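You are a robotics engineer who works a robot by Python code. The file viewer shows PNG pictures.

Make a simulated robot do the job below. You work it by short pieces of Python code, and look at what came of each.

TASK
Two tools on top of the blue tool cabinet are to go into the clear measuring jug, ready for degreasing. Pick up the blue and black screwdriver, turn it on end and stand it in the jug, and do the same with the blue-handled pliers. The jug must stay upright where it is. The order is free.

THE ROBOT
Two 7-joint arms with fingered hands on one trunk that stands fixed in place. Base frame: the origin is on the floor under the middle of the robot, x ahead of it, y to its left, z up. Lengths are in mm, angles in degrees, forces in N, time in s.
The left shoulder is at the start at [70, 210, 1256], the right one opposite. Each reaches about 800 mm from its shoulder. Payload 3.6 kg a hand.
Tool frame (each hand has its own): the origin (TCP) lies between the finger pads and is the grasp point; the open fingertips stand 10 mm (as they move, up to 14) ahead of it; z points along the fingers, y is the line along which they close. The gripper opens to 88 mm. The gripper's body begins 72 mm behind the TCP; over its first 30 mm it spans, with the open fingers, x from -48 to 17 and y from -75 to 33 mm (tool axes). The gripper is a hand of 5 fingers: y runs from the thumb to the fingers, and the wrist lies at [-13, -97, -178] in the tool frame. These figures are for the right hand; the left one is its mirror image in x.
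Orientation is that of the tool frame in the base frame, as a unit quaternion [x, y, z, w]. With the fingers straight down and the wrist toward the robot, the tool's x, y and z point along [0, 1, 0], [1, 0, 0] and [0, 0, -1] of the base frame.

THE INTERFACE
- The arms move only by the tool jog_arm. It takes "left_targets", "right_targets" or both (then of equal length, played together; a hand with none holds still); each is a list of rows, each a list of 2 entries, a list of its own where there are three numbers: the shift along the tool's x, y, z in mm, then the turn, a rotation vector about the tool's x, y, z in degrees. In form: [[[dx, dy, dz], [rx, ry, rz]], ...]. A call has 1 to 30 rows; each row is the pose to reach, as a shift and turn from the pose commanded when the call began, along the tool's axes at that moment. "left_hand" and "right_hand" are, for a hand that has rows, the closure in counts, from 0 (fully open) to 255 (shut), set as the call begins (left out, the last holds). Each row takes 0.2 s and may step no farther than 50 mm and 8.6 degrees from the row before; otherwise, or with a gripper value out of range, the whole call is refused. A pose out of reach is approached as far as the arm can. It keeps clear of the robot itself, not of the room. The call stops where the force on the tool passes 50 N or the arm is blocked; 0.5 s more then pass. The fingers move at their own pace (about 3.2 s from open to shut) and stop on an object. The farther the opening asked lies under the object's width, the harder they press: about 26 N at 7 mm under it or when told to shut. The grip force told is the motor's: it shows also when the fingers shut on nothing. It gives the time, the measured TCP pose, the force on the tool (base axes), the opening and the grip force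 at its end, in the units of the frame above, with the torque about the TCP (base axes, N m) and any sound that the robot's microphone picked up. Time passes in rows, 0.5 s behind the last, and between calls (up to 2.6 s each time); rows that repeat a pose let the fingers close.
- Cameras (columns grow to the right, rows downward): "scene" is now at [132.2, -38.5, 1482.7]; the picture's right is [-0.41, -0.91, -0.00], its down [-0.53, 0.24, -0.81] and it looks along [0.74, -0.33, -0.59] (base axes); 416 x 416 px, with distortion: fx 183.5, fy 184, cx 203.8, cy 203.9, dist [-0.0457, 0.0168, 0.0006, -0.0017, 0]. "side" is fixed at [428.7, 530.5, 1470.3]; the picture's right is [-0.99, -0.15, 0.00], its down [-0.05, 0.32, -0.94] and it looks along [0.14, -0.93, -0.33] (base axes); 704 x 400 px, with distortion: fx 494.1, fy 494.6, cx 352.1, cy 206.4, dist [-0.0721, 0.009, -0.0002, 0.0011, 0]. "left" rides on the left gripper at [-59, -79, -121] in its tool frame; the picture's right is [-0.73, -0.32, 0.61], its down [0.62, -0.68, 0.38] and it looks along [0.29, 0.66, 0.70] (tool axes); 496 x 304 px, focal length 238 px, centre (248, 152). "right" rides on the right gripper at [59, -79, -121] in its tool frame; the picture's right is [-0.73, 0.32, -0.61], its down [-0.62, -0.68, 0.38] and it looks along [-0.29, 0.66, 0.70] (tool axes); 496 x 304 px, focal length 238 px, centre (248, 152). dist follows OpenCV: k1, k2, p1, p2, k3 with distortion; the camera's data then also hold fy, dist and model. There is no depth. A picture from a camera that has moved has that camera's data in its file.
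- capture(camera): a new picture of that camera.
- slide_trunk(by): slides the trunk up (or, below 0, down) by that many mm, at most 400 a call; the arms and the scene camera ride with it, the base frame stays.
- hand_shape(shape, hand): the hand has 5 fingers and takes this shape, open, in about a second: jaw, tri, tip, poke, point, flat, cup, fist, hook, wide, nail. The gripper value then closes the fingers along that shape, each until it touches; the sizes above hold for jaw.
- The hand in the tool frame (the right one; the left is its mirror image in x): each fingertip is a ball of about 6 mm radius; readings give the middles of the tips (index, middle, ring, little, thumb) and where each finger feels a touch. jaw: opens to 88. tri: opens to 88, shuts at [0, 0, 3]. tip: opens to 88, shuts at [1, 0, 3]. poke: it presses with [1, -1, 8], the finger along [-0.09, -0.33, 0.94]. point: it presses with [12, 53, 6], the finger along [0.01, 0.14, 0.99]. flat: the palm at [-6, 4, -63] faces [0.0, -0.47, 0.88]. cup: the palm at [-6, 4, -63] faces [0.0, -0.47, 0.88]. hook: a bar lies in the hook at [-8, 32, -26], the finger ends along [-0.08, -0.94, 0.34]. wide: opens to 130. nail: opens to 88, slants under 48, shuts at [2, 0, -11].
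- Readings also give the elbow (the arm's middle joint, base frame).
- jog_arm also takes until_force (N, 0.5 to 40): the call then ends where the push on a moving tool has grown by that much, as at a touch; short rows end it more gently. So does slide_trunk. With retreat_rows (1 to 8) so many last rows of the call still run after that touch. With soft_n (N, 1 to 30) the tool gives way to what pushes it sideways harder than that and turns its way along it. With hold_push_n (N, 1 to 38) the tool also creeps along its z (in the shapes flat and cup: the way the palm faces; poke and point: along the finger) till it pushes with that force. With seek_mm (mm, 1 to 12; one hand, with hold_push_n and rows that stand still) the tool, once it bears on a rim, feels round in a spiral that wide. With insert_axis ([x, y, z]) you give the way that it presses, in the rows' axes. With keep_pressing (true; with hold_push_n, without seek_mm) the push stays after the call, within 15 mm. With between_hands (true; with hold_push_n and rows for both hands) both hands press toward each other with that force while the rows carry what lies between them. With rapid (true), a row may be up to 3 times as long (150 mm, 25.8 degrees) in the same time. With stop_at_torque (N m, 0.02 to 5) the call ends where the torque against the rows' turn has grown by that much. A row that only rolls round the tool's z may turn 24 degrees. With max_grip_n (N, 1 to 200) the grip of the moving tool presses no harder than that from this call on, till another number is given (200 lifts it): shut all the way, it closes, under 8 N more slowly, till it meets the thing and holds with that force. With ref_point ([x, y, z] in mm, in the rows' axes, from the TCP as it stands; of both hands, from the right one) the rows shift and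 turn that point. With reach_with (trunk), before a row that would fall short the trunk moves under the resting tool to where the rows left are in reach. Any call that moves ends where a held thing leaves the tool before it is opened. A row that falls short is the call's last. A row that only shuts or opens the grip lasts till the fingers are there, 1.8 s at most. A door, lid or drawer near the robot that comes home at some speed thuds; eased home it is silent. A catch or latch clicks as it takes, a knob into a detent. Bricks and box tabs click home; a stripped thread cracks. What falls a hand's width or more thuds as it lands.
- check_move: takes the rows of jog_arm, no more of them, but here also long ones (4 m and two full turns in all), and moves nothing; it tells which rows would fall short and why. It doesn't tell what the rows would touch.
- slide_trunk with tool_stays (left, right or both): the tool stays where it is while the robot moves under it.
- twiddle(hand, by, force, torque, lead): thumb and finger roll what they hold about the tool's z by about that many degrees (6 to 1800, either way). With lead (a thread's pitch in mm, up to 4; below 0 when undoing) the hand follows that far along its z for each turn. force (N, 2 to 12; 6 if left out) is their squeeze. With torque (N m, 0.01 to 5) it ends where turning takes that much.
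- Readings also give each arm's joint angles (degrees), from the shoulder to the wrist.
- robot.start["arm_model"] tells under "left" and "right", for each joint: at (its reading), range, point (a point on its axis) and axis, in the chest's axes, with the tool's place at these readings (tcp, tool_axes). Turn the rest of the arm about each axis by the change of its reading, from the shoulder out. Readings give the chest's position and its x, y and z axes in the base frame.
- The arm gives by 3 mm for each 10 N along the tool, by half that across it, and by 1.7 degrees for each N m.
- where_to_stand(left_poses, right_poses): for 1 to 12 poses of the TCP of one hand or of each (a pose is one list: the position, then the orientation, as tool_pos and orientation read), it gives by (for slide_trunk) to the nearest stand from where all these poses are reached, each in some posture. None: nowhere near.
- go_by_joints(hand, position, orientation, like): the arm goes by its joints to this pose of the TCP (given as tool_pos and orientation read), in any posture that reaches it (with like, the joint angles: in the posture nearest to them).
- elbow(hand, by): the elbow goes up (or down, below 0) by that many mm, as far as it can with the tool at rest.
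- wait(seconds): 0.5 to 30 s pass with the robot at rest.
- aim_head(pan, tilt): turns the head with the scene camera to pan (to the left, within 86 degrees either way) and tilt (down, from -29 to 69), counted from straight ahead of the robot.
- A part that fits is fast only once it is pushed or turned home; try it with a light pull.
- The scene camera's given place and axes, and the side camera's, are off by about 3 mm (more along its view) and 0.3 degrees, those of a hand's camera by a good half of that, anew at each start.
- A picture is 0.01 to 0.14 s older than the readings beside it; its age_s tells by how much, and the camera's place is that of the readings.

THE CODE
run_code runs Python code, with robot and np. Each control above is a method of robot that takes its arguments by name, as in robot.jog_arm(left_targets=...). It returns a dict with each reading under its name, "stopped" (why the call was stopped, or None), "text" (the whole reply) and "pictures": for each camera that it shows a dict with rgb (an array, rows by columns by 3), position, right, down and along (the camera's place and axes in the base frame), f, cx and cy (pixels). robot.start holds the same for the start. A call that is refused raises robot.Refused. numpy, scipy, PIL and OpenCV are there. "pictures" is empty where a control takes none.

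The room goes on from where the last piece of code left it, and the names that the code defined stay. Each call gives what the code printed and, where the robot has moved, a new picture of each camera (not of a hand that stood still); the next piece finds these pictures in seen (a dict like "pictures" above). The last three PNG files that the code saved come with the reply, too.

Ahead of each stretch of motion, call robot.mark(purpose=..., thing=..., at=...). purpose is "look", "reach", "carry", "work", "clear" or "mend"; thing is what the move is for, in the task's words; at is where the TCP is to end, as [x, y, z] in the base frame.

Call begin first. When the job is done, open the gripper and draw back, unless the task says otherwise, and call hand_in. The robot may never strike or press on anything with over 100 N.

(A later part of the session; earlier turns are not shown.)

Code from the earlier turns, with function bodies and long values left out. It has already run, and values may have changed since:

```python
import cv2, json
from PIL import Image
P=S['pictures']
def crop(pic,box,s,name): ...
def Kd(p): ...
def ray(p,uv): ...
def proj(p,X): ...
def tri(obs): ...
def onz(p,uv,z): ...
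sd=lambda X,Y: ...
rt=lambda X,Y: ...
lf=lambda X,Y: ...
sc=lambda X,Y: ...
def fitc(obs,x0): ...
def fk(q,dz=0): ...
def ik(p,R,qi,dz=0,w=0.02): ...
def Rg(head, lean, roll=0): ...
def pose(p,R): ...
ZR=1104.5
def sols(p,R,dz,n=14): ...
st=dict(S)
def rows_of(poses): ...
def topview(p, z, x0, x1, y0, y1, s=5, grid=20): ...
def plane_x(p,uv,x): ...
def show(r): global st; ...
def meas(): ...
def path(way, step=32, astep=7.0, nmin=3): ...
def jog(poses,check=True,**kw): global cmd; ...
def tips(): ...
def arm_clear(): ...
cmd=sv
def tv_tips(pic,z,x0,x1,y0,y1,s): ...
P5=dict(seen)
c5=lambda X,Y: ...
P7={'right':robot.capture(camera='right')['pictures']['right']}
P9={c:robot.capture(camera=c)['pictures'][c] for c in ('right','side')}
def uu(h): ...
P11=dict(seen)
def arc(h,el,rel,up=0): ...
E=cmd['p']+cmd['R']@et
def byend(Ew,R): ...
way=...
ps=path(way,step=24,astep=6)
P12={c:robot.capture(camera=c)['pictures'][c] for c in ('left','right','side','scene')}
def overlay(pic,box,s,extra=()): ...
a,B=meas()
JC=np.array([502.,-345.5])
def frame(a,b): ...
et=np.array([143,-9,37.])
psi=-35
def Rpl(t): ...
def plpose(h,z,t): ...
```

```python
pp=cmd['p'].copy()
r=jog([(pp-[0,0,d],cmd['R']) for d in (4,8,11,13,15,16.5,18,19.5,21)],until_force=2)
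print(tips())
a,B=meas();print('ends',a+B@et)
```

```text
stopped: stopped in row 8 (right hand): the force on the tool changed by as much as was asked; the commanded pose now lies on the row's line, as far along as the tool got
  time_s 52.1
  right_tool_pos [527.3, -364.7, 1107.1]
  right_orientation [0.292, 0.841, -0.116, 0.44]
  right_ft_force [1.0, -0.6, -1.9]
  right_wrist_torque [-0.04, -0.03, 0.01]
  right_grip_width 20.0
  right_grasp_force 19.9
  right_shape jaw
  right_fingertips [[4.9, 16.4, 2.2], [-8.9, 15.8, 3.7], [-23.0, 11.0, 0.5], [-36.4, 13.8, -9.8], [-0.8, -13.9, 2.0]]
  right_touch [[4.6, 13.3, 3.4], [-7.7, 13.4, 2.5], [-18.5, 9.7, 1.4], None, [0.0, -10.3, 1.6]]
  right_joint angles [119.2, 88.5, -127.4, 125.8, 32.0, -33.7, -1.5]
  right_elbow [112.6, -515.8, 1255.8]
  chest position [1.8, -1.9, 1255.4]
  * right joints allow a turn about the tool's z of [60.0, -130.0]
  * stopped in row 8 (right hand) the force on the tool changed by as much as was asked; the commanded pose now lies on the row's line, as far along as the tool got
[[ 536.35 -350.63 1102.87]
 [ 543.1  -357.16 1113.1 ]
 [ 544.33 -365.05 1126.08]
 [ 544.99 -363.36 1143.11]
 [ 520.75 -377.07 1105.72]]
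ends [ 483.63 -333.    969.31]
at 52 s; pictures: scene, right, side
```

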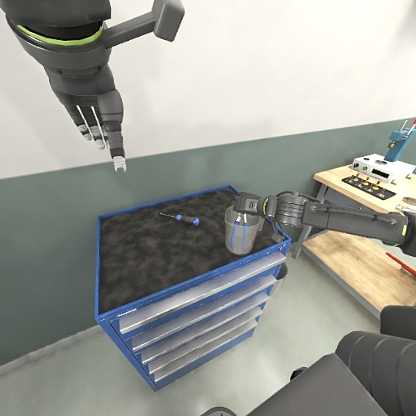

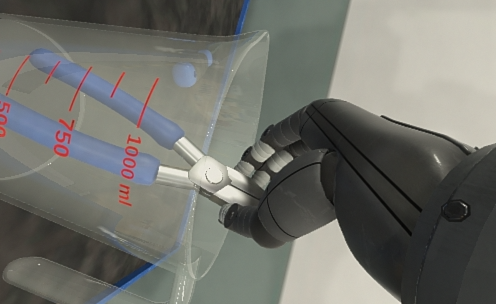

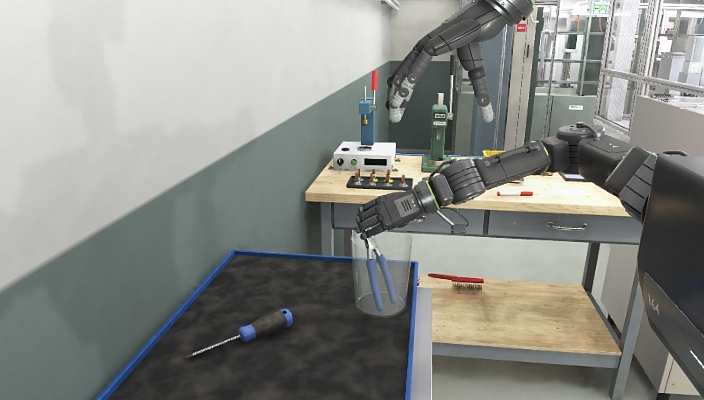

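```python
pp=cmd['p']+5*uu(psi)+[0,0,-2.5];Rr=cmd['R']
up=pp-22*uu(psi)+[0,0,60]
robot.mark(purpose='clear',thing='blue-handled pliers',at=list(map(float,up)))
r=jog([(pp,Rr)]*4,right_hand=160)
print(tips())
```

```text
stopped: None
  time_s 53.4
  right_tool_pos [531.3, -366.4, 1105.5]
  right_orientation [0.291, 0.841, -0.117, 0.44]
  right_ft_force [-1.1, -0.7, -0.2]
  right_mean force [0.07, -0.17, -0.01]
  right_wrist_torque [0.01, -0.01, 0.0]
  right_grip_width 33.1
  right_grasp_force 0.1
  right_shape jaw
  right_fingertips [[5.6, 23.0, 3.2], [-8.2, 21.7, 3.2], [-23.3, 23.0, 0.3], [-36.1, 25.4, -10.5], [0.5, -23.4, 1.4]]
  right_joint angles [118.8, 88.1, -127.5, 124.7, 31.8, -32.8, -1.3]
  right_elbow [106.3, -517.4, 1256.3]
  chest position [1.4, -1.6, 1255.4]
  * right joints allow a turn about the tool's z of [60.0, -130.0]
[[ 544.61 -347.21 1100.46]
 [ 549.95 -353.59 1111.55]
 [ 555.46 -357.08 1125.53]
 [ 555.29 -355.21 1142.35]
 [ 518.15 -385.63 1102.89]]
at 53 s; pictures: scene, right, side
```

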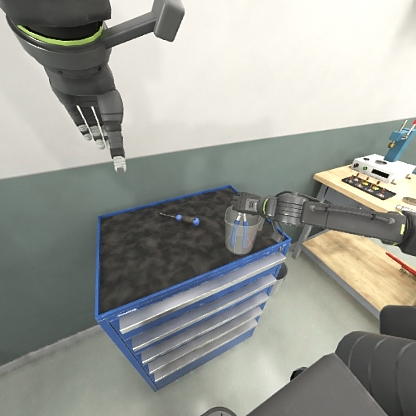

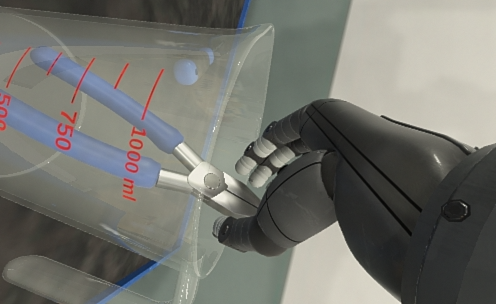

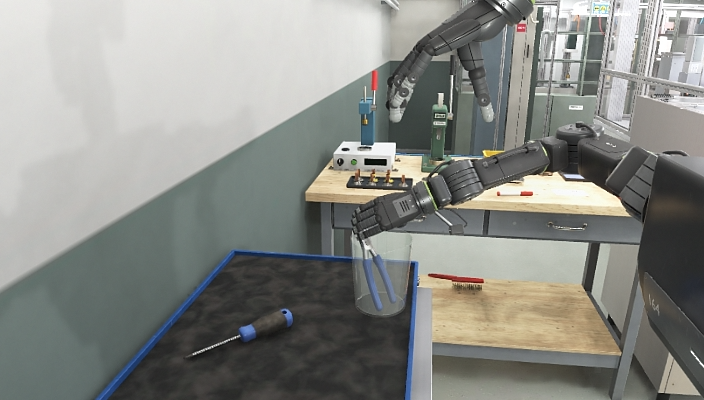

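```python
hole=tri([(P5['right'],(265,106)),(P7['right'],(260.5,95.5)),(P9['right'],(235,103.5)),(P11['right'],(193,98)),(P12['right'],(90.5,36.8))]);print('hole',hole)
tipp=tri([(P12['right'],(153,21)),sd(55,592),rt(261,70),lf(92,530)]);print('tip',tipp)
GS=np.array([659.6,-248.4,974])+37*uu(43.2);RS=Rg(43.2,12)
r=jog(path([(pp-12*uu(psi)+[0,0,22],Rr),(pp-18*uu(psi)+[0,0,50],Rr)],step=22))
robot.mark(purpose='reach',thing='blue and black screwdriver',at=list(map(float,GS)))
way=[(np.array([565,-325,1180.]),Rg(122,-38)),(np.array([650,-260,1130.]),Rg(75,-5)),(GS+[0,0,42],RS)]
ps=path(way,step=28,astep=7)
q=np.array(st['right_joint angles'])
for i,(a,B) in enumerate(ps):
    q,e=ik(a,B,q)
    if i%3==0: print(a.round(0),q.round(0),round(e,1),'wr',fk(q)[2][5].round(0),'cam',(a+B@[59,-79,-121]).round(0))
r=jog(ps,right_hand=85)
print(tips(),arm_clear())
```

```text
hole (array([ 668.91, -235.5 ,  992.26]), array([0.67, 0.93, 1.69, 0.5 , 1.9 ]))
tip (array([ 809.71, -106.76,  963.63]), array([0.9 , 0.26, 0.65, 1.47]))
stopped: None
  time_s 54.6
  right_tool_pos [515.8, -358.1, 1155.8]
  right_orientation [0.291, 0.841, -0.117, 0.44]
  right_ft_force [0.4, -0.8, 0.5]
  right_wrist_torque [0.01, 0.0, 0.04]
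  right_grip_width 33.8
  right_grasp_force 0.1
  right_shape jaw
  right_fingertips [[4.8, 21.7, 3.4], [-8.2, 21.7, 3.2], [-23.3, 23.0, 0.3], [-36.1, 25.4, -10.5], [0.5, -23.4, 1.4]]
  right_joint angles [123.0, 90.5, -120.8, 129.0, 45.4, -40.5, -11.4]
  right_elbow [98.6, -515.2, 1256.1]
  chest position [1.4, -1.6, 1255.4]
  * right joints allow a turn about the tool's z of [60.0, -120.0]
[ 523. -353. 1159.] [ 123.   87. -120.  128.   46.  -44.   -7.] 0.0 wr [ 354. -351. 1272.] cam [ 369. -333. 1182.]
[ 557. -330. 1179.] [ 124.   69. -117.  118.   56.  -59.   10.] 0.0 wr [ 415. -302. 1321.] cam [ 421. -276. 1231.]
[ 591. -306. 1175.] [ 120.   57. -115.  106.   62.  -64.   28.] 0.0 wr [ 468. -269. 1332.] cam [ 477. -229. 1249.]
[ 623. -283. 1157.] [ 115.   48. -112.   94.   66.  -67.   45.] 0.0 wr [ 515. -247. 1325.] cam [ 536. -194. 1251.]
[ 650. -260. 1130.] [ 109.   41. -110.   83.   71.  -68.   60.] 0.0 wr [ 557. -232. 1308.] cam [ 592. -172. 1245.]
[ 673. -238. 1076.] [ 102.   35. -111.   78.   64.  -67.   86.] 0.0 wr [ 574. -206. 1250.] cam [ 631. -153. 1200.]
[ 687. -223. 1016.] [  94.   31. -111.   73.   59.  -66.  105.] 0.0 wr [ 584. -186. 1187.] cam [ 656. -143. 1147.]
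stopped: None
  time_s 58.8
  right_tool_pos [687.2, -220.9, 1016.9]
  right_orientation [0.924, 0.367, 0.098, -0.039]
  right_ft_force [-0.7, 0.2, 0.3]
  right_wrist_torque [0.0, 0.0, -0.02]
  right_grip_width 56.8
  right_grasp_force 0.1
  right_shape jaw
  right_fingertips [[4.8, 35.1, 2.2], [-8.7, 35.3, 3.1], [-23.5, 36.7, -0.6], [-35.3, 34.2, -9.9], [0.0, -36.1, 2.3]]
  right_joint angles [92.3, 31.3, -106.7, 72.8, 56.6, -67.4, 104.2]
  right_elbow [345.4, -346.9, 1256.0]
  chest position [3.2, -1.2, 1256.2]
  * right joints allow a turn about the tool's z of [50.0, -60.0]
[[ 715.03 -242.9  1015.75]
 [ 705.71 -251.97 1012.04]
 [ 695.57 -263.45 1012.55]
 [ 684.05 -270.89 1019.17]
 [ 662.78 -194.31 1014.66]] 111.31756357219693
at 59 s; pictures: scene, right, side
```

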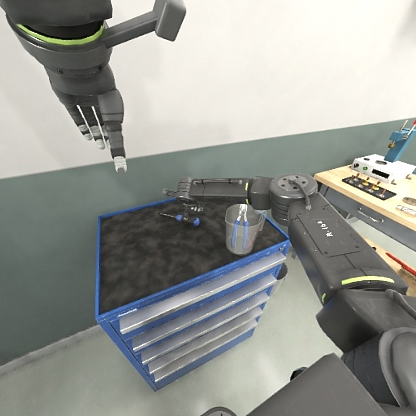

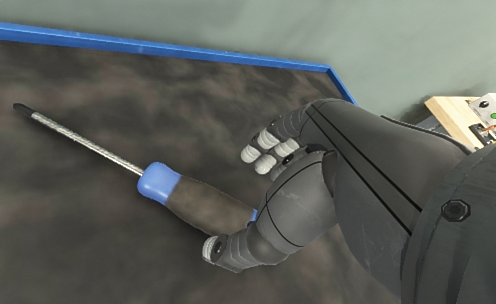

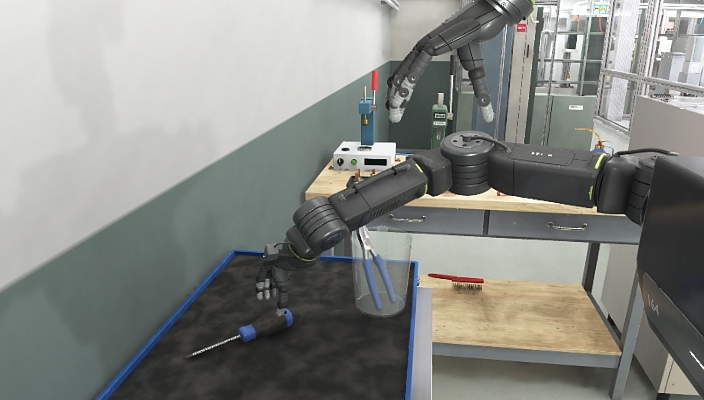

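```python
P13={c:robot.capture(camera=c)['pictures'][c] for c in ('left','right','side','scene')}
Image.fromarray(tv_tips(P13['right'],974,640,830,-290,-90,4)).save('a.png')
Image.fromarray(overlay(P13['side'],(330,200,440,330),7)).save('b.png')
Image.fromarray(overlay(P13['scene'],(210,190,280,265),12)).save('c.png')
print(tri([(P13['right'],(13,105)),(P12['right'],(153,21)),sd(55,592),rt(261,70),lf(92,530)]))
print(tri([(P13['right'],(144,174)),(P9['right'],(138,31)),sd(281,505),lf(268,517)]))
```

```text
(array([ 809.81, -106.89,  963.61]), array([0.53, 1.05, 0.25, 0.77, 1.34]))
(array([ 736.08, -176.94,  970.66]), array([1.96, 3.15, 1.97, 2.16]))
at 59 s; pictures: a.png, b.png, c.png
```

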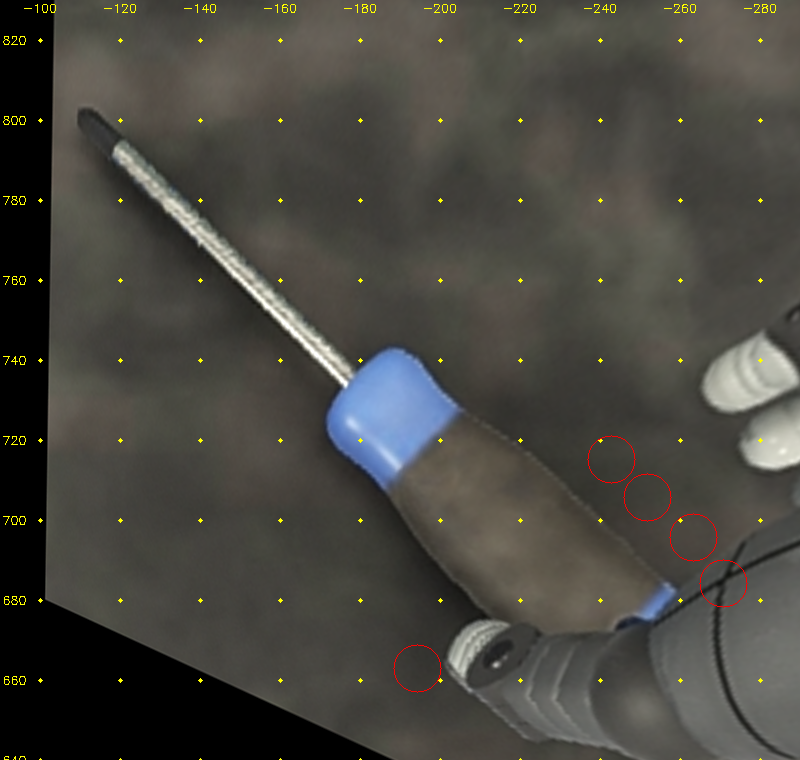

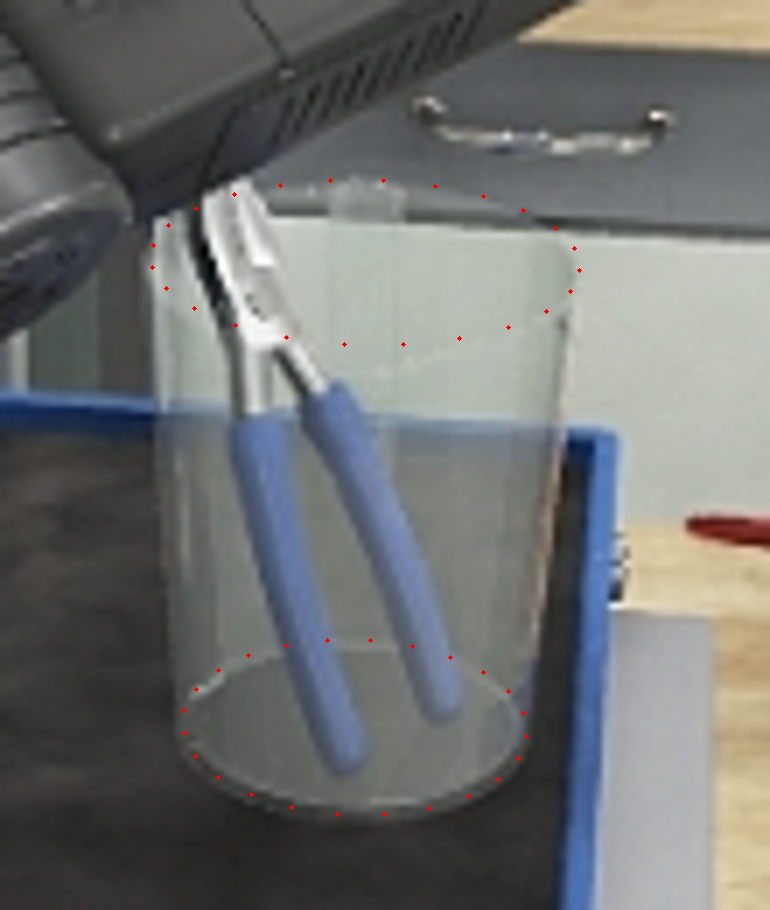

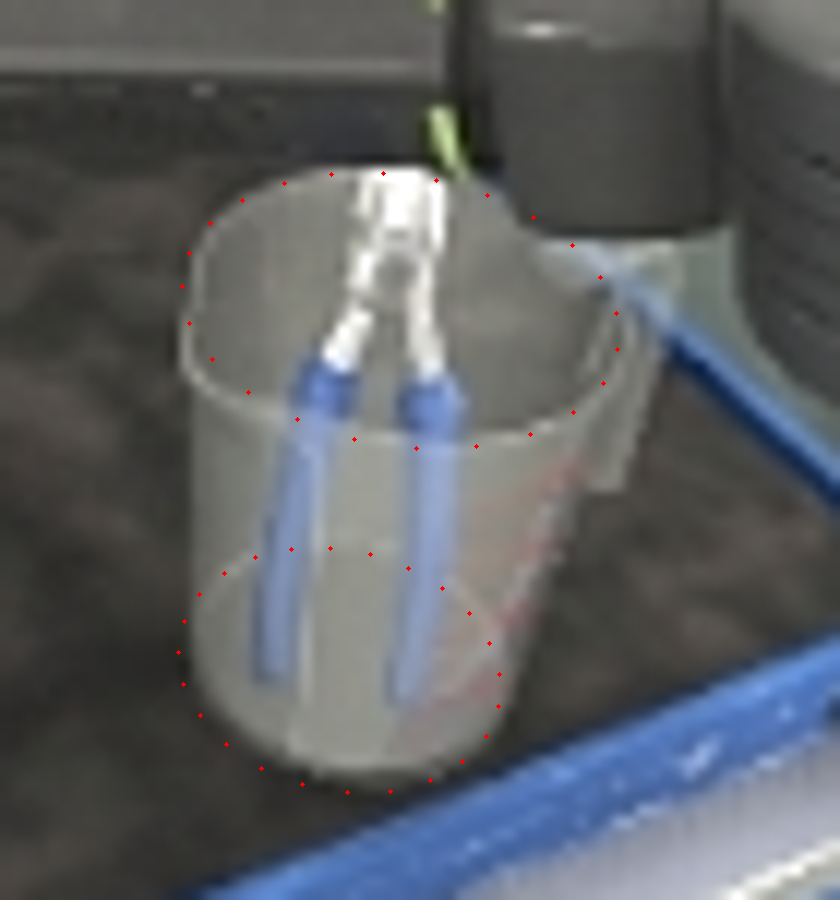

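```python
GS=np.array([686.6,-224.6,976.])
r=jog(path([(GS,RS)],step=14))
print(tips(),arm_clear())
r=jog([(cmd['p'],cmd['R'])],check=False,right_hand=190,max_grip_n=20)
print(tips())
```

```text
stopped: None
  time_s 60.3
  right_tool_pos [685.8, -223.2, 976.7]
  right_orientation [0.924, 0.368, 0.097, -0.039]
  right_ft_force [0.5, -0.5, -0.6]
  right_wrist_torque [0.01, 0.01, 0.02]
  right_grip_width 56.8
  right_grasp_force 0.0
  right_shape jaw
  right_fingertips [[4.8, 35.1, 2.2], [-8.7, 35.3, 3.1], [-23.5, 36.7, -0.6], [-35.3, 34.2, -9.9], [0.0, -36.1, 2.3]]
  right_joint angles [88.8, 30.1, -109.0, 70.5, 54.4, -63.5, 106.9]
  right_elbow [350.2, -340.1, 1243.5]
  chest position [3.1, -1.2, 1255.9]
  * right joints allow a turn about the tool's z of [50.0, -60.0]
[[ 713.67 -245.14  975.52]
 [ 704.36 -254.24  971.83]
 [ 694.25 -265.74  972.38]
 [ 682.75 -273.19  979.02]
 [ 661.33 -196.66  974.47]] 82.72736334451876
stopped: None
  time_s 62.5
  right_tool_pos [686.0, -223.7, 976.2]
  right_orientation [0.924, 0.368, 0.098, -0.039]
  right_ft_force [0.0, 0.4, -0.3]
  right_mean force [-0.43, 0.04, 0.25]
  right_wrist_torque [0.02, -0.05, 0.01]
  right_grip_width 26.4
  right_grasp_force 16.7
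  right_shape jaw
  right_fingertips [[6.2, 21.0, 2.5], [-9.2, 21.1, 2.3], [-22.4, 18.3, 0.1], [-35.5, 16.8, -9.9], [1.0, -19.1, 2.2]]
  right_touch [[5.0, 17.4, 3.7], [-8.8, 17.2, 1.8], [-22.9, 14.0, 0.9], None, [1.2, -15.4, 0.9]]
  right_joint angles [88.7, 30.1, -109.0, 70.4, 54.4, -63.3, 106.8]
  right_elbow [350.2, -340.1, 1243.5]
  chest position [2.9, -1.2, 1255.9]
  * right joints allow a turn about the tool's z of [50.0, -60.0]
[[ 705.22 -234.42  975.06]
 [ 694.32 -244.88  972.02]
 [ 682.69 -252.03  971.41]
 [ 670.84 -261.19  978.43]
 [ 673.91 -208.84  974.26]]
at 63 s; pictures: scene, right, side
```

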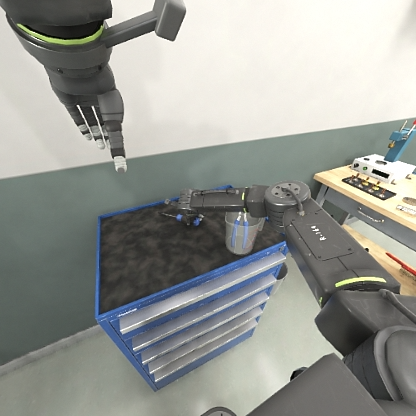

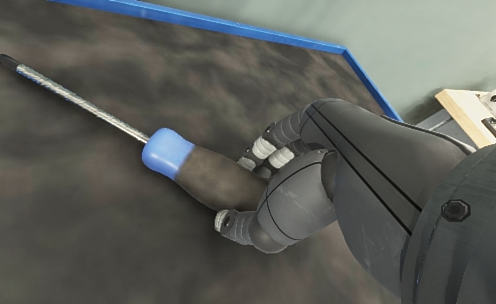

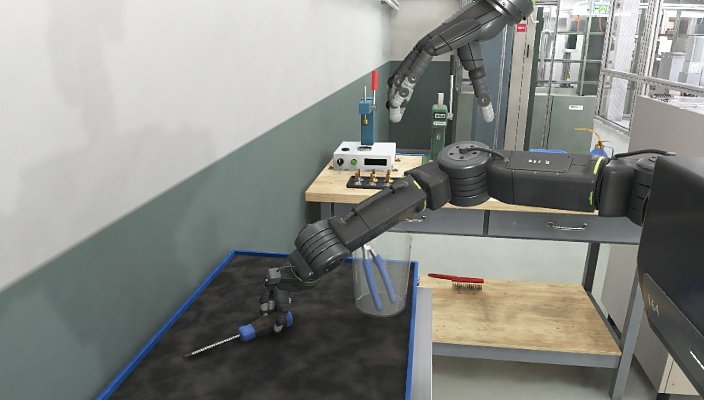

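```python
s7=lambda X,Y:(P13['side'],(330+X/7,200+Y/7));c12=lambda X,Y:(P13['scene'],(210+X/12,190+Y/12))
PL={}
for n,o in [('eL',[s7(347,757),c12(272,680)]),('eR',[s7(440,700),c12(408,703)]),('gL',[s7(260,425),c12(328,393)]),('gR',[s7(325,405),c12(432,408)]),('piv',[s7(255,280),c12(395,278)])]:
    X,e=tri(o);PL[n]=X;d=X-np.r_[JC,0];print(n,X,e,'h,l',round(d@uu(-35),1),round(d@uu(55),1))
a,B=meas();tt=B.T@(np.array([809.8,-106.9,963.6])-a);print('tip in tool',tt)
hc=np.array([0,1,0.])
def Rsd(t,lean_head=97,psh=20): return frame(-np.sin(np.radians(t))*uu(lean_head)-[0,0,np.cos(np.radians(t))],uu(psh+90))@frame(tt-hc,[0,1,0]).T
TIP=np.r_[JC,963]-3*uu(-35)-5*uu(55)
Rf=Rsd(13);ax=Rf@(tt-hc);ax/=np.linalg.norm(ax)
def sdpose(back): return (TIP-ax*back-Rf@tt,Rf)
print(TIP,sdpose(0)[0],sdpose(180)[0],TIP-ax*180)
top=(np.array([497,-328,1142.])-Rf@tt,Rf)
way=[(GS+[0,0,45],Rg(45,9)),(np.array([670,-245,1140.]),Rg(85,-32)),(np.array([625,-290,1275.]),Rg(140,-66)),(np.array([560,-300,1312.]),Rg(175,-76)),top]
ps=path(way,step=30,astep=7.2);print(len(ps))
q=np.array(st['right_joint angles'])
for i,(a,B) in enumerate(ps+[sdpose(90),sdpose(0)]):
    q,e=ik(a,B,q)
    if i%2==0 or i>=len(ps)-1: print(a.round(0),q.round(0),round(e,1),'elb',fk(q)[2][3].round(0),'wr',fk(q)[2][5].round(0),'cam',(a+B@[59,-79,-121]).round(0),'tip',(a+B@tt).round(0))
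print(robot.check_move(right_targets=rows_of(way+[sdpose(90),sdpose(0)]))['text'])
```

```text
eL [ 502.05 -320.95  962.62] [0.32 0.32] h,l -14.0 20.1
eR [ 477.64 -354.07  963.29] [0.63 0.63] h,l -15.0 -21.0
gL [ 529.85 -347.78 1049.55] [1.52 1.52] h,l 24.1 14.1
gR [ 514.63 -375.04 1044.88] [0.77 0.77] h,l 27.3 -17.0
piv [ 533.89 -369.07 1083.91] [2.23 2.23] h,l 39.6 -1.0
tip in tool [163.77   0.29  48.02]
[ 496.67 -347.88  963.  ] [ 492.34 -310.68 1129.51] [ 487.41 -270.49 1304.9 ] [ 491.74 -307.69 1138.39]
29
[ 687. -225.  991.] [  90.   30. -109.   71.   56.  -65.  105.] 0.0 elb [ 352. -342. 1246.] wr [ 586. -187. 1163.] cam [ 657. -144. 1121.] tip [ 810. -107.  975.]
[ 686. -225. 1036.] [  95.   29. -108.   71.   60.  -70.   94.] 0.0 elb [ 353. -338. 1271.] wr [ 592. -180. 1210.] cam [ 657. -135. 1160.] tip [ 798. -100. 1003.]
[ 684. -228. 1070.] [ 100.   28. -110.   70.   62.  -73.   80.] 0.0 elb [ 355. -331. 1292.] wr [ 594. -170. 1242.] cam [ 647. -124. 1180.] tip [ 770.  -94. 1008.]
[ 679. -234. 1097.] [ 103.   27. -112.   71.   63.  -75.   66.] 0.0 elb [ 353. -326. 1310.] wr [ 592. -162. 1265.] cam [ 632. -120. 1193.] tip [ 737. -101. 1007.]
[ 674. -241. 1123.] [ 107.   26. -114.   72.   63.  -77.   53.] 0.0 elb [ 350. -325. 1326.] wr [ 586. -156. 1285.] cam [ 613. -121. 1203.] tip [ 701. -118. 1008.]
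[ 668. -248. 1152.] [ 111.   29. -116.   78.   60.  -76.   44.] 0.0 elb [ 340. -336. 1344.] wr [ 568. -156. 1303.] cam [ 588. -130. 1216.] tip [ 671. -141. 1019.]
[ 660. -258. 1185.] [ 117.   35. -118.   89.   54.  -72.   37.] 0.0 elb [ 318. -365. 1361.] wr [ 534. -172. 1319.] cam [ 554. -153. 1230.] tip [ 651. -170. 1040.]
[ 651. -270. 1219.] [ 122.   41. -119.   98.   49.  -66.   28.] 0.0 elb [ 290. -396. 1372.] wr [ 502. -197. 1335.] cam [ 523. -185. 1245.] tip [ 634. -204. 1063.]
[ 640. -281. 1249.] [ 127.   49. -121.  105.   45.  -59.   17.] 0.0 elb [ 258. -426. 1374.] wr [ 471. -227. 1349.] cam [ 496. -222. 1259.] tip [ 619. -239. 1085.]
[ 626. -290. 1273.] [ 131.   57. -122.  110.   44.  -49.    4.] 0.0 elb [ 225. -454. 1368.] wr [ 444. -260. 1358.] cam [ 473. -261. 1270.] tip [ 609. -273. 1104.]
[ 606. -295. 1293.] [ 137.   66. -125.  114.   50.  -35.  -13.] 0.0 elb [ 184. -483. 1349.] wr [ 417. -307. 1366.] cam [ 451. -303. 1279.] tip [ 597. -287. 1123.]
[ 579. -299. 1309.] [ 143.   76. -128.  115.   76.  -24.  -49.] 0.0 elb [ 146. -503. 1322.] wr [ 393. -354. 1370.] cam [ 431. -344. 1285.] tip [ 579. -297. 1138.]
[ 549. -300. 1312.] [ 140.   83. -121.  114.  115.  -28.  -95.] 0.0 elb [ 125. -513. 1292.] wr [ 379. -393. 1373.] cam [ 416. -379. 1289.] tip [ 554. -307. 1142.]
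[ 515. -295. 1311.] [ 140.   85. -117.  111.  132.  -44. -116.] 0.0 elb [ 117. -515. 1286.] wr [ 372. -415. 1389.] cam [ 403. -403. 1302.] tip [ 519. -321. 1142.]
[ 493. -291. 1309.] [ 141.   85. -116.  110.  137.  -53. -124.] 0.0 elb [ 115. -516. 1285.] wr [ 368. -423. 1399.] cam [ 396. -413. 1310.] tip [ 497. -328. 1142.]
[ 490. -291. 1217.] [ 134.   92. -123.  117.  135.  -45. -134.] 0.0 elb [  94. -519. 1253.] wr [ 365. -423. 1307.] cam [ 393. -413. 1219.] tip [ 494. -328. 1051.]
[ 492. -311. 1130.] [ 128.   94. -133.  114.  143.  -39. -154.] 0.0 elb [  86. -519. 1239.] wr [ 367. -443. 1220.] cam [ 396. -433. 1131.] tip [ 497. -348.  963.]
every row is in reach
right fingertips at the last pose, as now bent (base frame): [[487.0, -292.0, 1120.0], [490.0, -288.0, 1133.0], [492.0, -287.0, 1148.0], [486.0, -287.0, 1162.0], [500.0, -328.0, 1133.0]]
at 63 s; pictures: scene, side
```

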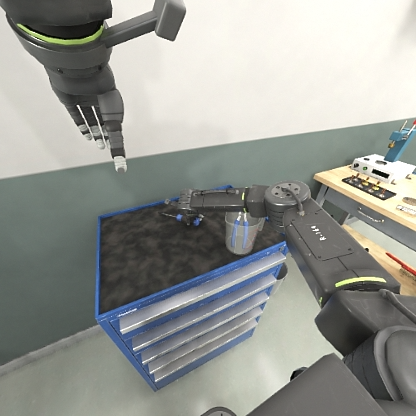

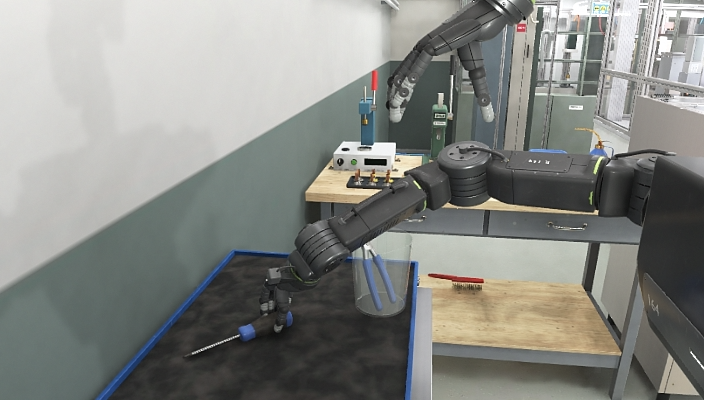

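```python
TIP=np.r_[JC,963]+2*uu(-35)-7*uu(55)
Rf=Rsd(14,97,12);ax=Rf@(tt-hc);ax/=np.linalg.norm(ax)
top=(np.array([498,-332,1138.])-Rf@tt,Rf)
way=[(GS+[0,0,45],Rg(45,9)),(np.array([670,-245,1140.]),Rg(85,-32)),(np.array([625,-288,1275.]),Rg(140,-64)),(np.array([560,-296,1311.]),Rsd(7,97,-9)),top]
ps=path(way,step=30,astep=7.0);print(len(ps))
print(robot.check_move(right_targets=rows_of(way+[sdpose(90),sdpose(0)]))['text'])
robot.mark(purpose='carry',thing='blue and black screwdriver',at=list(map(float,sdpose(0)[0])))
r=jog(ps)
```

```text
29
every row is in reach
right fingertips at the last pose, as now bent (base frame): [[492.0, -293.0, 1119.0], [495.0, -289.0, 1132.0], [497.0, -288.0, 1147.0], [490.0, -287.0, 1161.0], [500.0, -330.0, 1133.0]]
stopped: None
  time_s 69.5
  right_tool_pos [490.0, -290.8, 1304.1]
  right_orientation [-0.154, 0.789, -0.032, 0.594]
  right_ft_force [0.4, -0.1, -0.5]
  right_wrist_torque [0.0, -0.01, 0.04]
  right_grip_width 26.4
  right_grasp_force 14.9
  right_shape jaw
  right_fingertips [[6.2, 21.0, 2.5], [-9.2, 21.1, 2.3], [-24.4, 18.1, -0.7], [-35.5, 16.8, -9.9], [0.1, -19.4, 2.4]]
  right_touch [[5.2, 17.5, 3.7], [-8.6, 16.9, 2.5], [-23.7, 14.4, 1.0], None, [-0.1, -14.8, 1.3]]
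  right_joint angles [139.5, 88.7, -113.4, 117.6, 123.5, -46.8, -110.5]
  right_elbow [99.9, -516.6, 1277.2]
  chest position [2.3, -3.3, 1256.1]
  * right joints allow a turn about the tool's z of [120.0, -140.0]
at 69 s; pictures: scene, right, side
```

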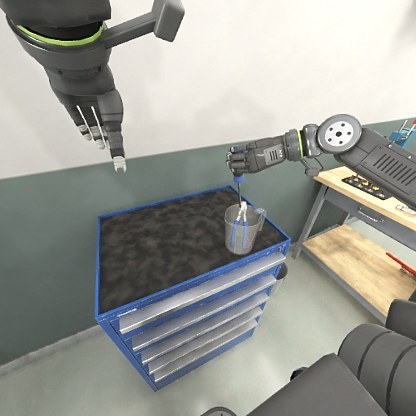

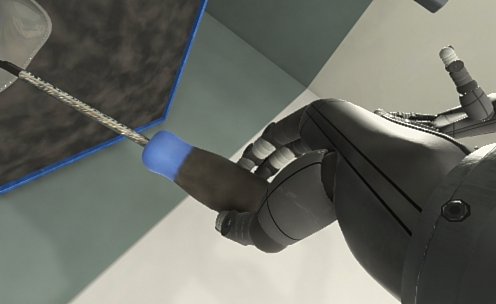

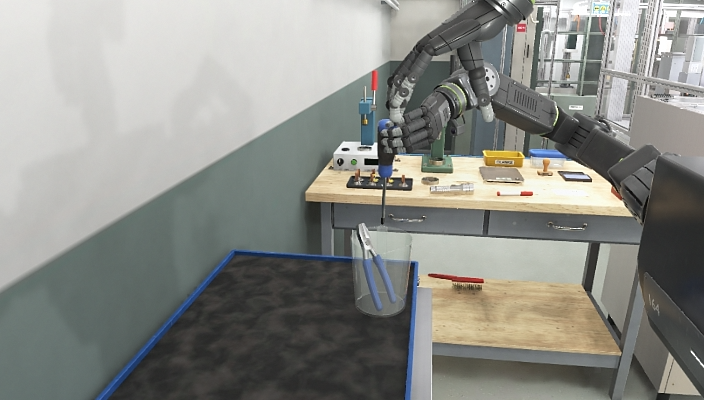

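```python
P14=dict(seen);a,B=meas();tw=a+B@tt
Image.fromarray(overlay(P14['side'],(330,110,450,330),5,[tw])).save('a.png')
Image.fromarray(overlay(P14['scene'],(205,135,285,265),8,[tw])).save('b.png')
print(tw,proj(P14['right'],tw),proj(P14['side'],tw))
# shaft line from two views
def plane(p,uv1,uv2):
    o,v1=ray(p,uv1);_,v2=ray(p,uv2);n=np.cross(v1,v2);n/=np.linalg.norm(n);return n,n@o
n1,d1=plane(P14['right'],(21,73),(145,142));n2,d2=plane(P14['side'],(385,180),(382.8,222))
for z in (tw[2],a[2]):
    X=np.linalg.solve([n1,n2,[0,0,1]],[d1,d2,z]);print(X,B.T@(X-a))
```

```text
[ 494.97 -330.19 1138.11] [[-13.15  58.04]] [[385.5  223.54]]
[ 499.63 -322.83 1138.11] [160.56   6.33  53.4 ]
[ 492.32 -287.38 1304.1 ] [-1.53  2.78  2.65]
at 69 s; pictures: a.png, b.png
```

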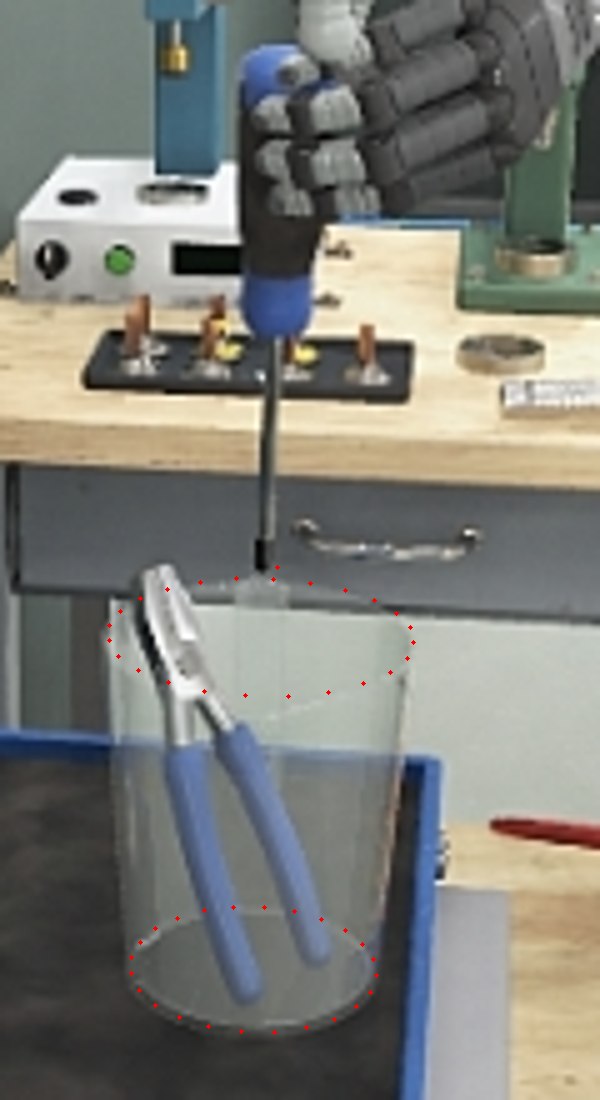

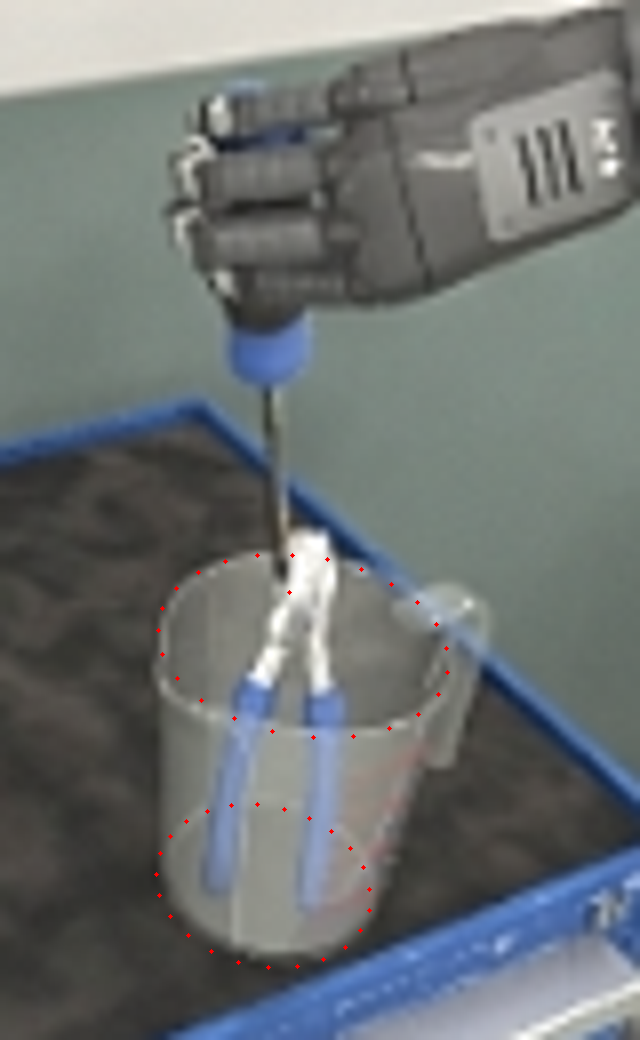

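```python
tt=np.array([161.3,6.2,53.5]);hc=np.array([0,2.5,2.8])
Rf=Rsd(14.5,97,12);ax=Rf@(tt-hc);ax/=np.linalg.norm(ax)
robot.mark(purpose='carry',thing='blue and black screwdriver',at=list(map(float,sdpose(0)[0])))
r=jog(path([sdpose(110),sdpose(55)],step=22))
a,B=meas();print('tip',a+B@tt,'want',TIP-55*ax)
r=jog([sdpose(b) for b in (45,35,25,17,11,7,4,2,0,-1.5,-3)],until_force=2)
a,B=meas();print('tip',a+B@tt,TIP);print(tips())
```

```text
stopped: None
  time_s 71.6
  right_tool_pos [489.7, -299.1, 1180.9]
  right_orientation [-0.165, 0.791, -0.047, 0.588]
  right_ft_force [-0.1, -0.5, -1.4]
  right_wrist_torque [0.01, 0.0, 0.01]
  right_grip_width 26.4
  right_grasp_force 16.0
  right_shape jaw
  right_fingertips [[6.2, 21.0, 2.5], [-9.2, 21.1, 2.3], [-24.4, 18.1, -0.7], [-35.5, 16.8, -9.9], [0.1, -19.4, 2.4]]
  right_touch [[4.3, 16.8, 4.2], [-8.4, 16.5, 2.0], [-23.8, 13.2, 0.8], None, [-0.1, -14.6, 0.8]]
  right_joint angles [126.3, 95.7, -120.6, 123.2, 119.3, -35.1, -124.1]
  right_elbow [74.7, -521.1, 1242.6]
  chest position [2.2, -3.3, 1256.1]
  * right joints allow a turn about the tool's z of [50.0, -120.0]
tip [ 497.89 -337.84 1015.52] want [ 497.95 -338.71 1016.25]
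stopped: None
  time_s 75.0
  right_tool_pos [491.7, -314.6, 1125.9]
  right_orientation [-0.167, 0.791, -0.048, 0.587]
  right_ft_force [-0.1, 0.0, -0.8]
  right_wrist_torque [0.02, 0.02, 0.02]
  right_grip_width 26.5
  right_grasp_force 15.7
  right_shape jaw
  right_fingertips [[6.2, 21.0, 2.5], [-9.2, 21.1, 2.3], [-22.2, 18.4, -0.1], [-35.5, 16.8, -9.9], [0.1, -19.4, 2.4]]
  right_touch [[5.5, 17.5, 3.9], [-8.2, 16.7, 2.2], [-23.2, 13.7, 0.7], None, [-0.3, -15.1, 1.8]]
  right_joint angles [121.9, 96.3, -126.7, 120.3, 126.4, -29.6, -138.9]
  right_elbow [71.3, -517.4, 1235.9]
  chest position [1.9, -3.1, 1256.2]
  * right joints allow a turn about the tool's z of [30.0, -120.0]
tip [ 499.73 -354.03  960.68] [ 499.62 -352.38  963.  ]
[[ 488.11 -296.55 1113.77]
 [ 491.84 -291.55 1127.85]
 [ 493.45 -290.21 1141.18]
 [ 487.93 -288.63 1156.75]
 [ 497.97 -332.57 1130.35]]
at 75 s; pictures: scene, right, side
```

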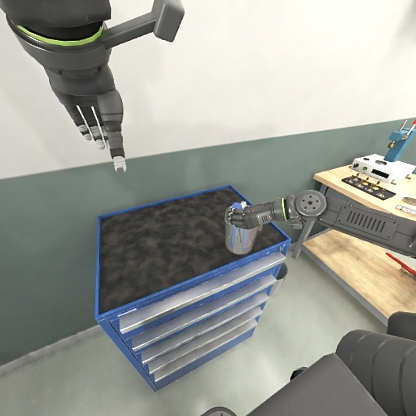

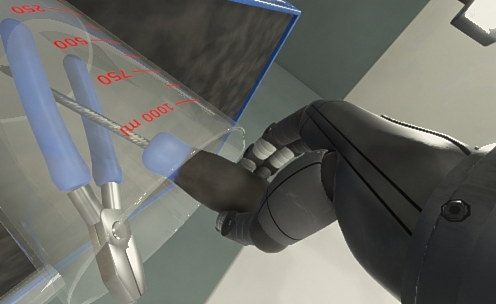

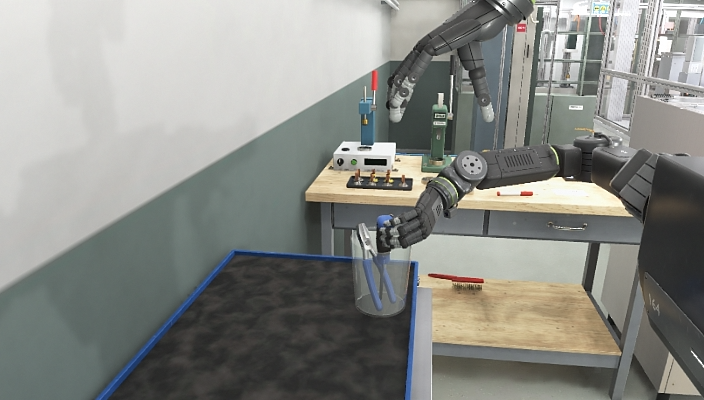

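```python
P15=dict(seen);a,B=meas();tw=a+B@tt
Image.fromarray(overlay(P15['side'],(330,195,450,330),7,[tw])).save('a.png')
Image.fromarray(overlay(P15['right'],(0,0,330,304),3)).save('b.png')
L=robot.capture(camera='left')['pictures']['left'];crop(L,(396,0,496,150),6,'c.png')
```

```text
at 75 s; pictures: a.png, b.png, c.png
```

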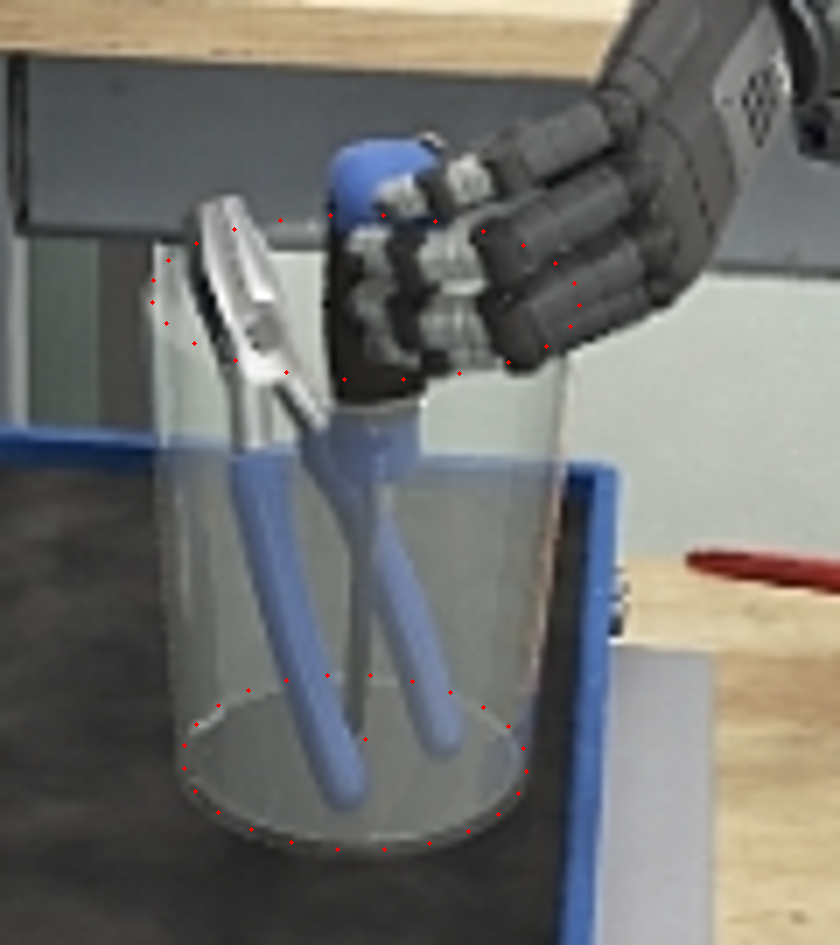

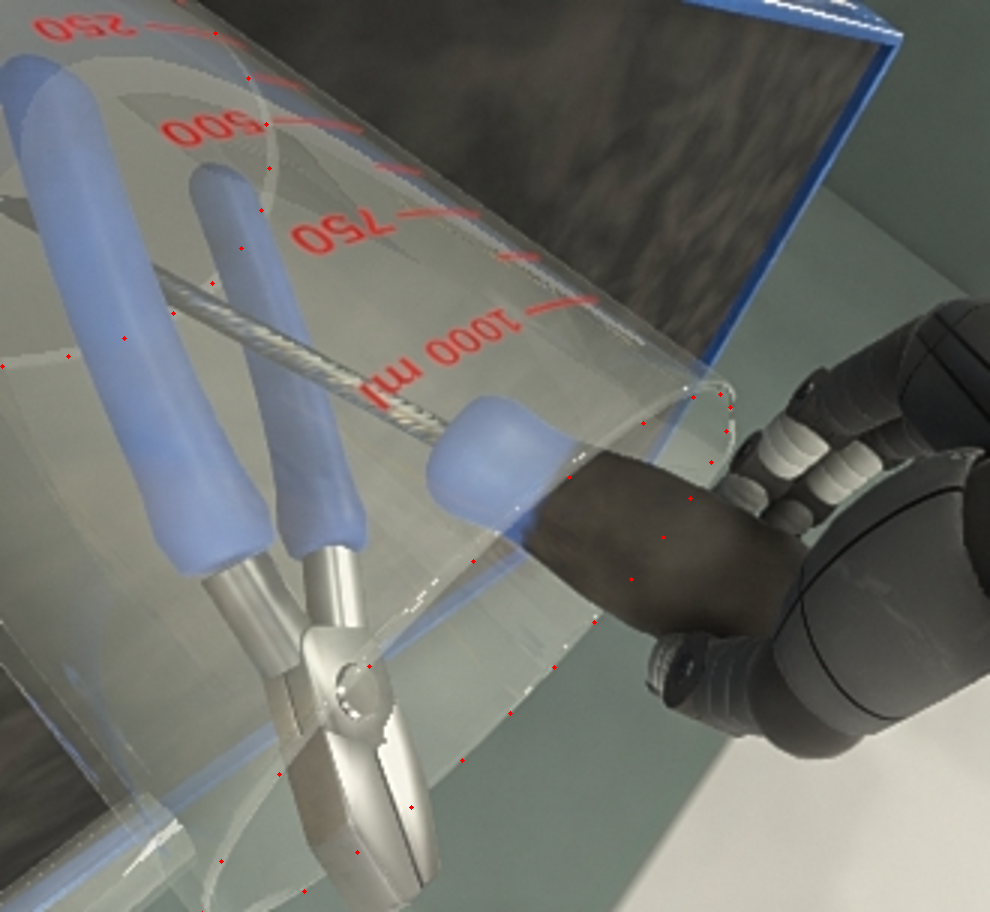

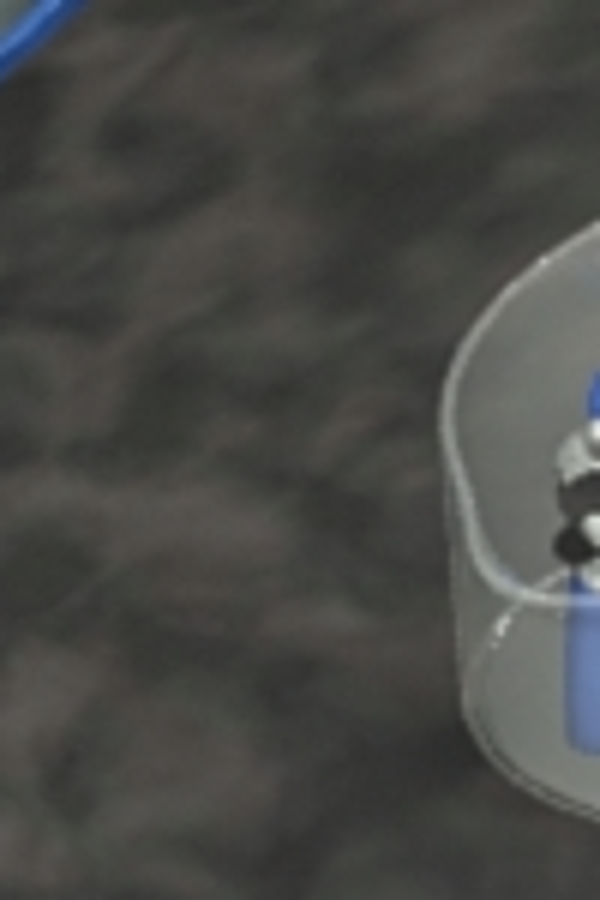

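```python
pp=cmd['p'].copy();Rr=cmd['R'];zt=Rr[:,2];s_=uu(97)
p1=pp+10*s_+[0,0,8]
end=p1-60*zt+[0,0,110]
robot.mark(purpose='clear',thing='blue and black screwdriver',at=list(map(float,end)))
poses=[(pp,Rr),(pp+[0,0,1],Rr),(pp+[0,0,2],Rr),(pp+[0,0,3.5],Rr),(pp+2*s_+[0,0,5],Rr),(pp+6*s_+[0,0,6.5],Rr),(p1,Rr),(p1-8*zt+[0,0,3],Rr),(p1-20*zt+[0,0,8],Rr),(p1-33*zt+[0,0,18],Rr),(p1-44*zt+[0,0,38],Rr),(p1-52*zt+[0,0,66],Rr),(p1-57*zt+[0,0,94],Rr),(end,Rr)]
r=jog(poses,right_hand=70)
```

```text
stopped: None
  time_s 79.5
  right_tool_pos [432.0, -309.9, 1264.1]
  right_orientation [-0.166, 0.791, -0.049, 0.586]
  right_ft_force [-0.6, -0.1, -0.4]
  right_wrist_torque [0.0, -0.04, -0.02]
  right_grip_width 63.6
  right_grasp_force 0.1
  right_shape jaw
  right_fingertips [[4.7, 38.5, 4.3], [-8.7, 37.4, 4.0], [-24.2, 37.6, -0.2], [-35.3, 35.7, -10.9], [0.6, -39.2, 3.2]]
  right_joint angles [126.6, 102.6, -99.9, 128.3, 121.1, -52.0, -112.4]
  right_elbow [40.5, -514.0, 1226.9]
  chest position [1.8, -3.3, 1256.1]
  * right joints allow a turn about the tool's z of [80.0, -60.0]
at 79 s; pictures: scene, right, side
```

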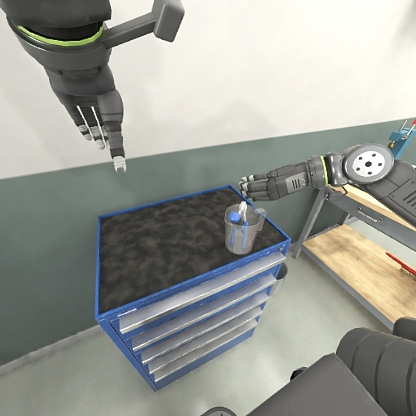

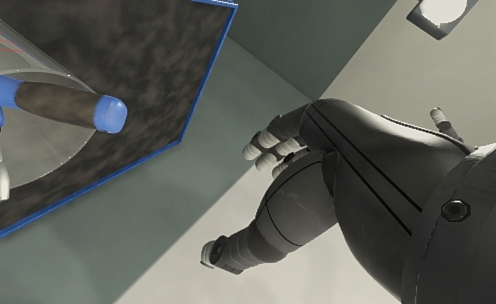

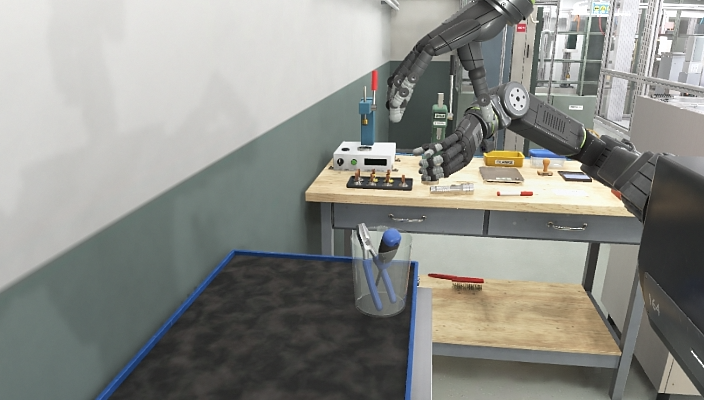

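```python
F={c:robot.capture(camera=c)['pictures'][c] for c in ('left','right','side','scene')}
Image.fromarray(np.hstack([overlay(P['side'],(335,205,430,325),6),overlay(F['side'],(335,205,430,325),6)])).save('a.png')
Image.fromarray(np.hstack([overlay(P['left'],(396,0,496,150),5),overlay(F['left'],(396,0,496,150),5)])).save('b.png')
print('change since last picture',np.abs(F['side']['rgb'][215:320,345:420].astype(int)-seen['side']['rgb'][215:320,345:420]).mean())
cap=tri([(F['right'],(111,114)),(F['side'],(392.5,237))]);col=tri([(F['right'],(5,92)),(F['side'],(380.5,261))]);print(cap,col)
d=cap[0]-col[0];print('screwdriver lean',np.degrees(np.arccos(d[2]/np.linalg.norm(d))))
d=PL['piv']-(PL['eL']+PL['eR'])/2;print('pliers lean',np.degrees(np.arccos(d[2]/np.linalg.norm(d))))
```

```text
change since last picture 0.8018201058201058
(array([ 478.05, -291.83, 1126.92]), array([1.08, 1.08])) (array([ 500.01, -333.04, 1056.46]), array([3.98, 3.98]))
screwdriver lean 33.53168710312185
pliers lean 24.131047304139045
at 79 s; pictures: a.png, b.png
```

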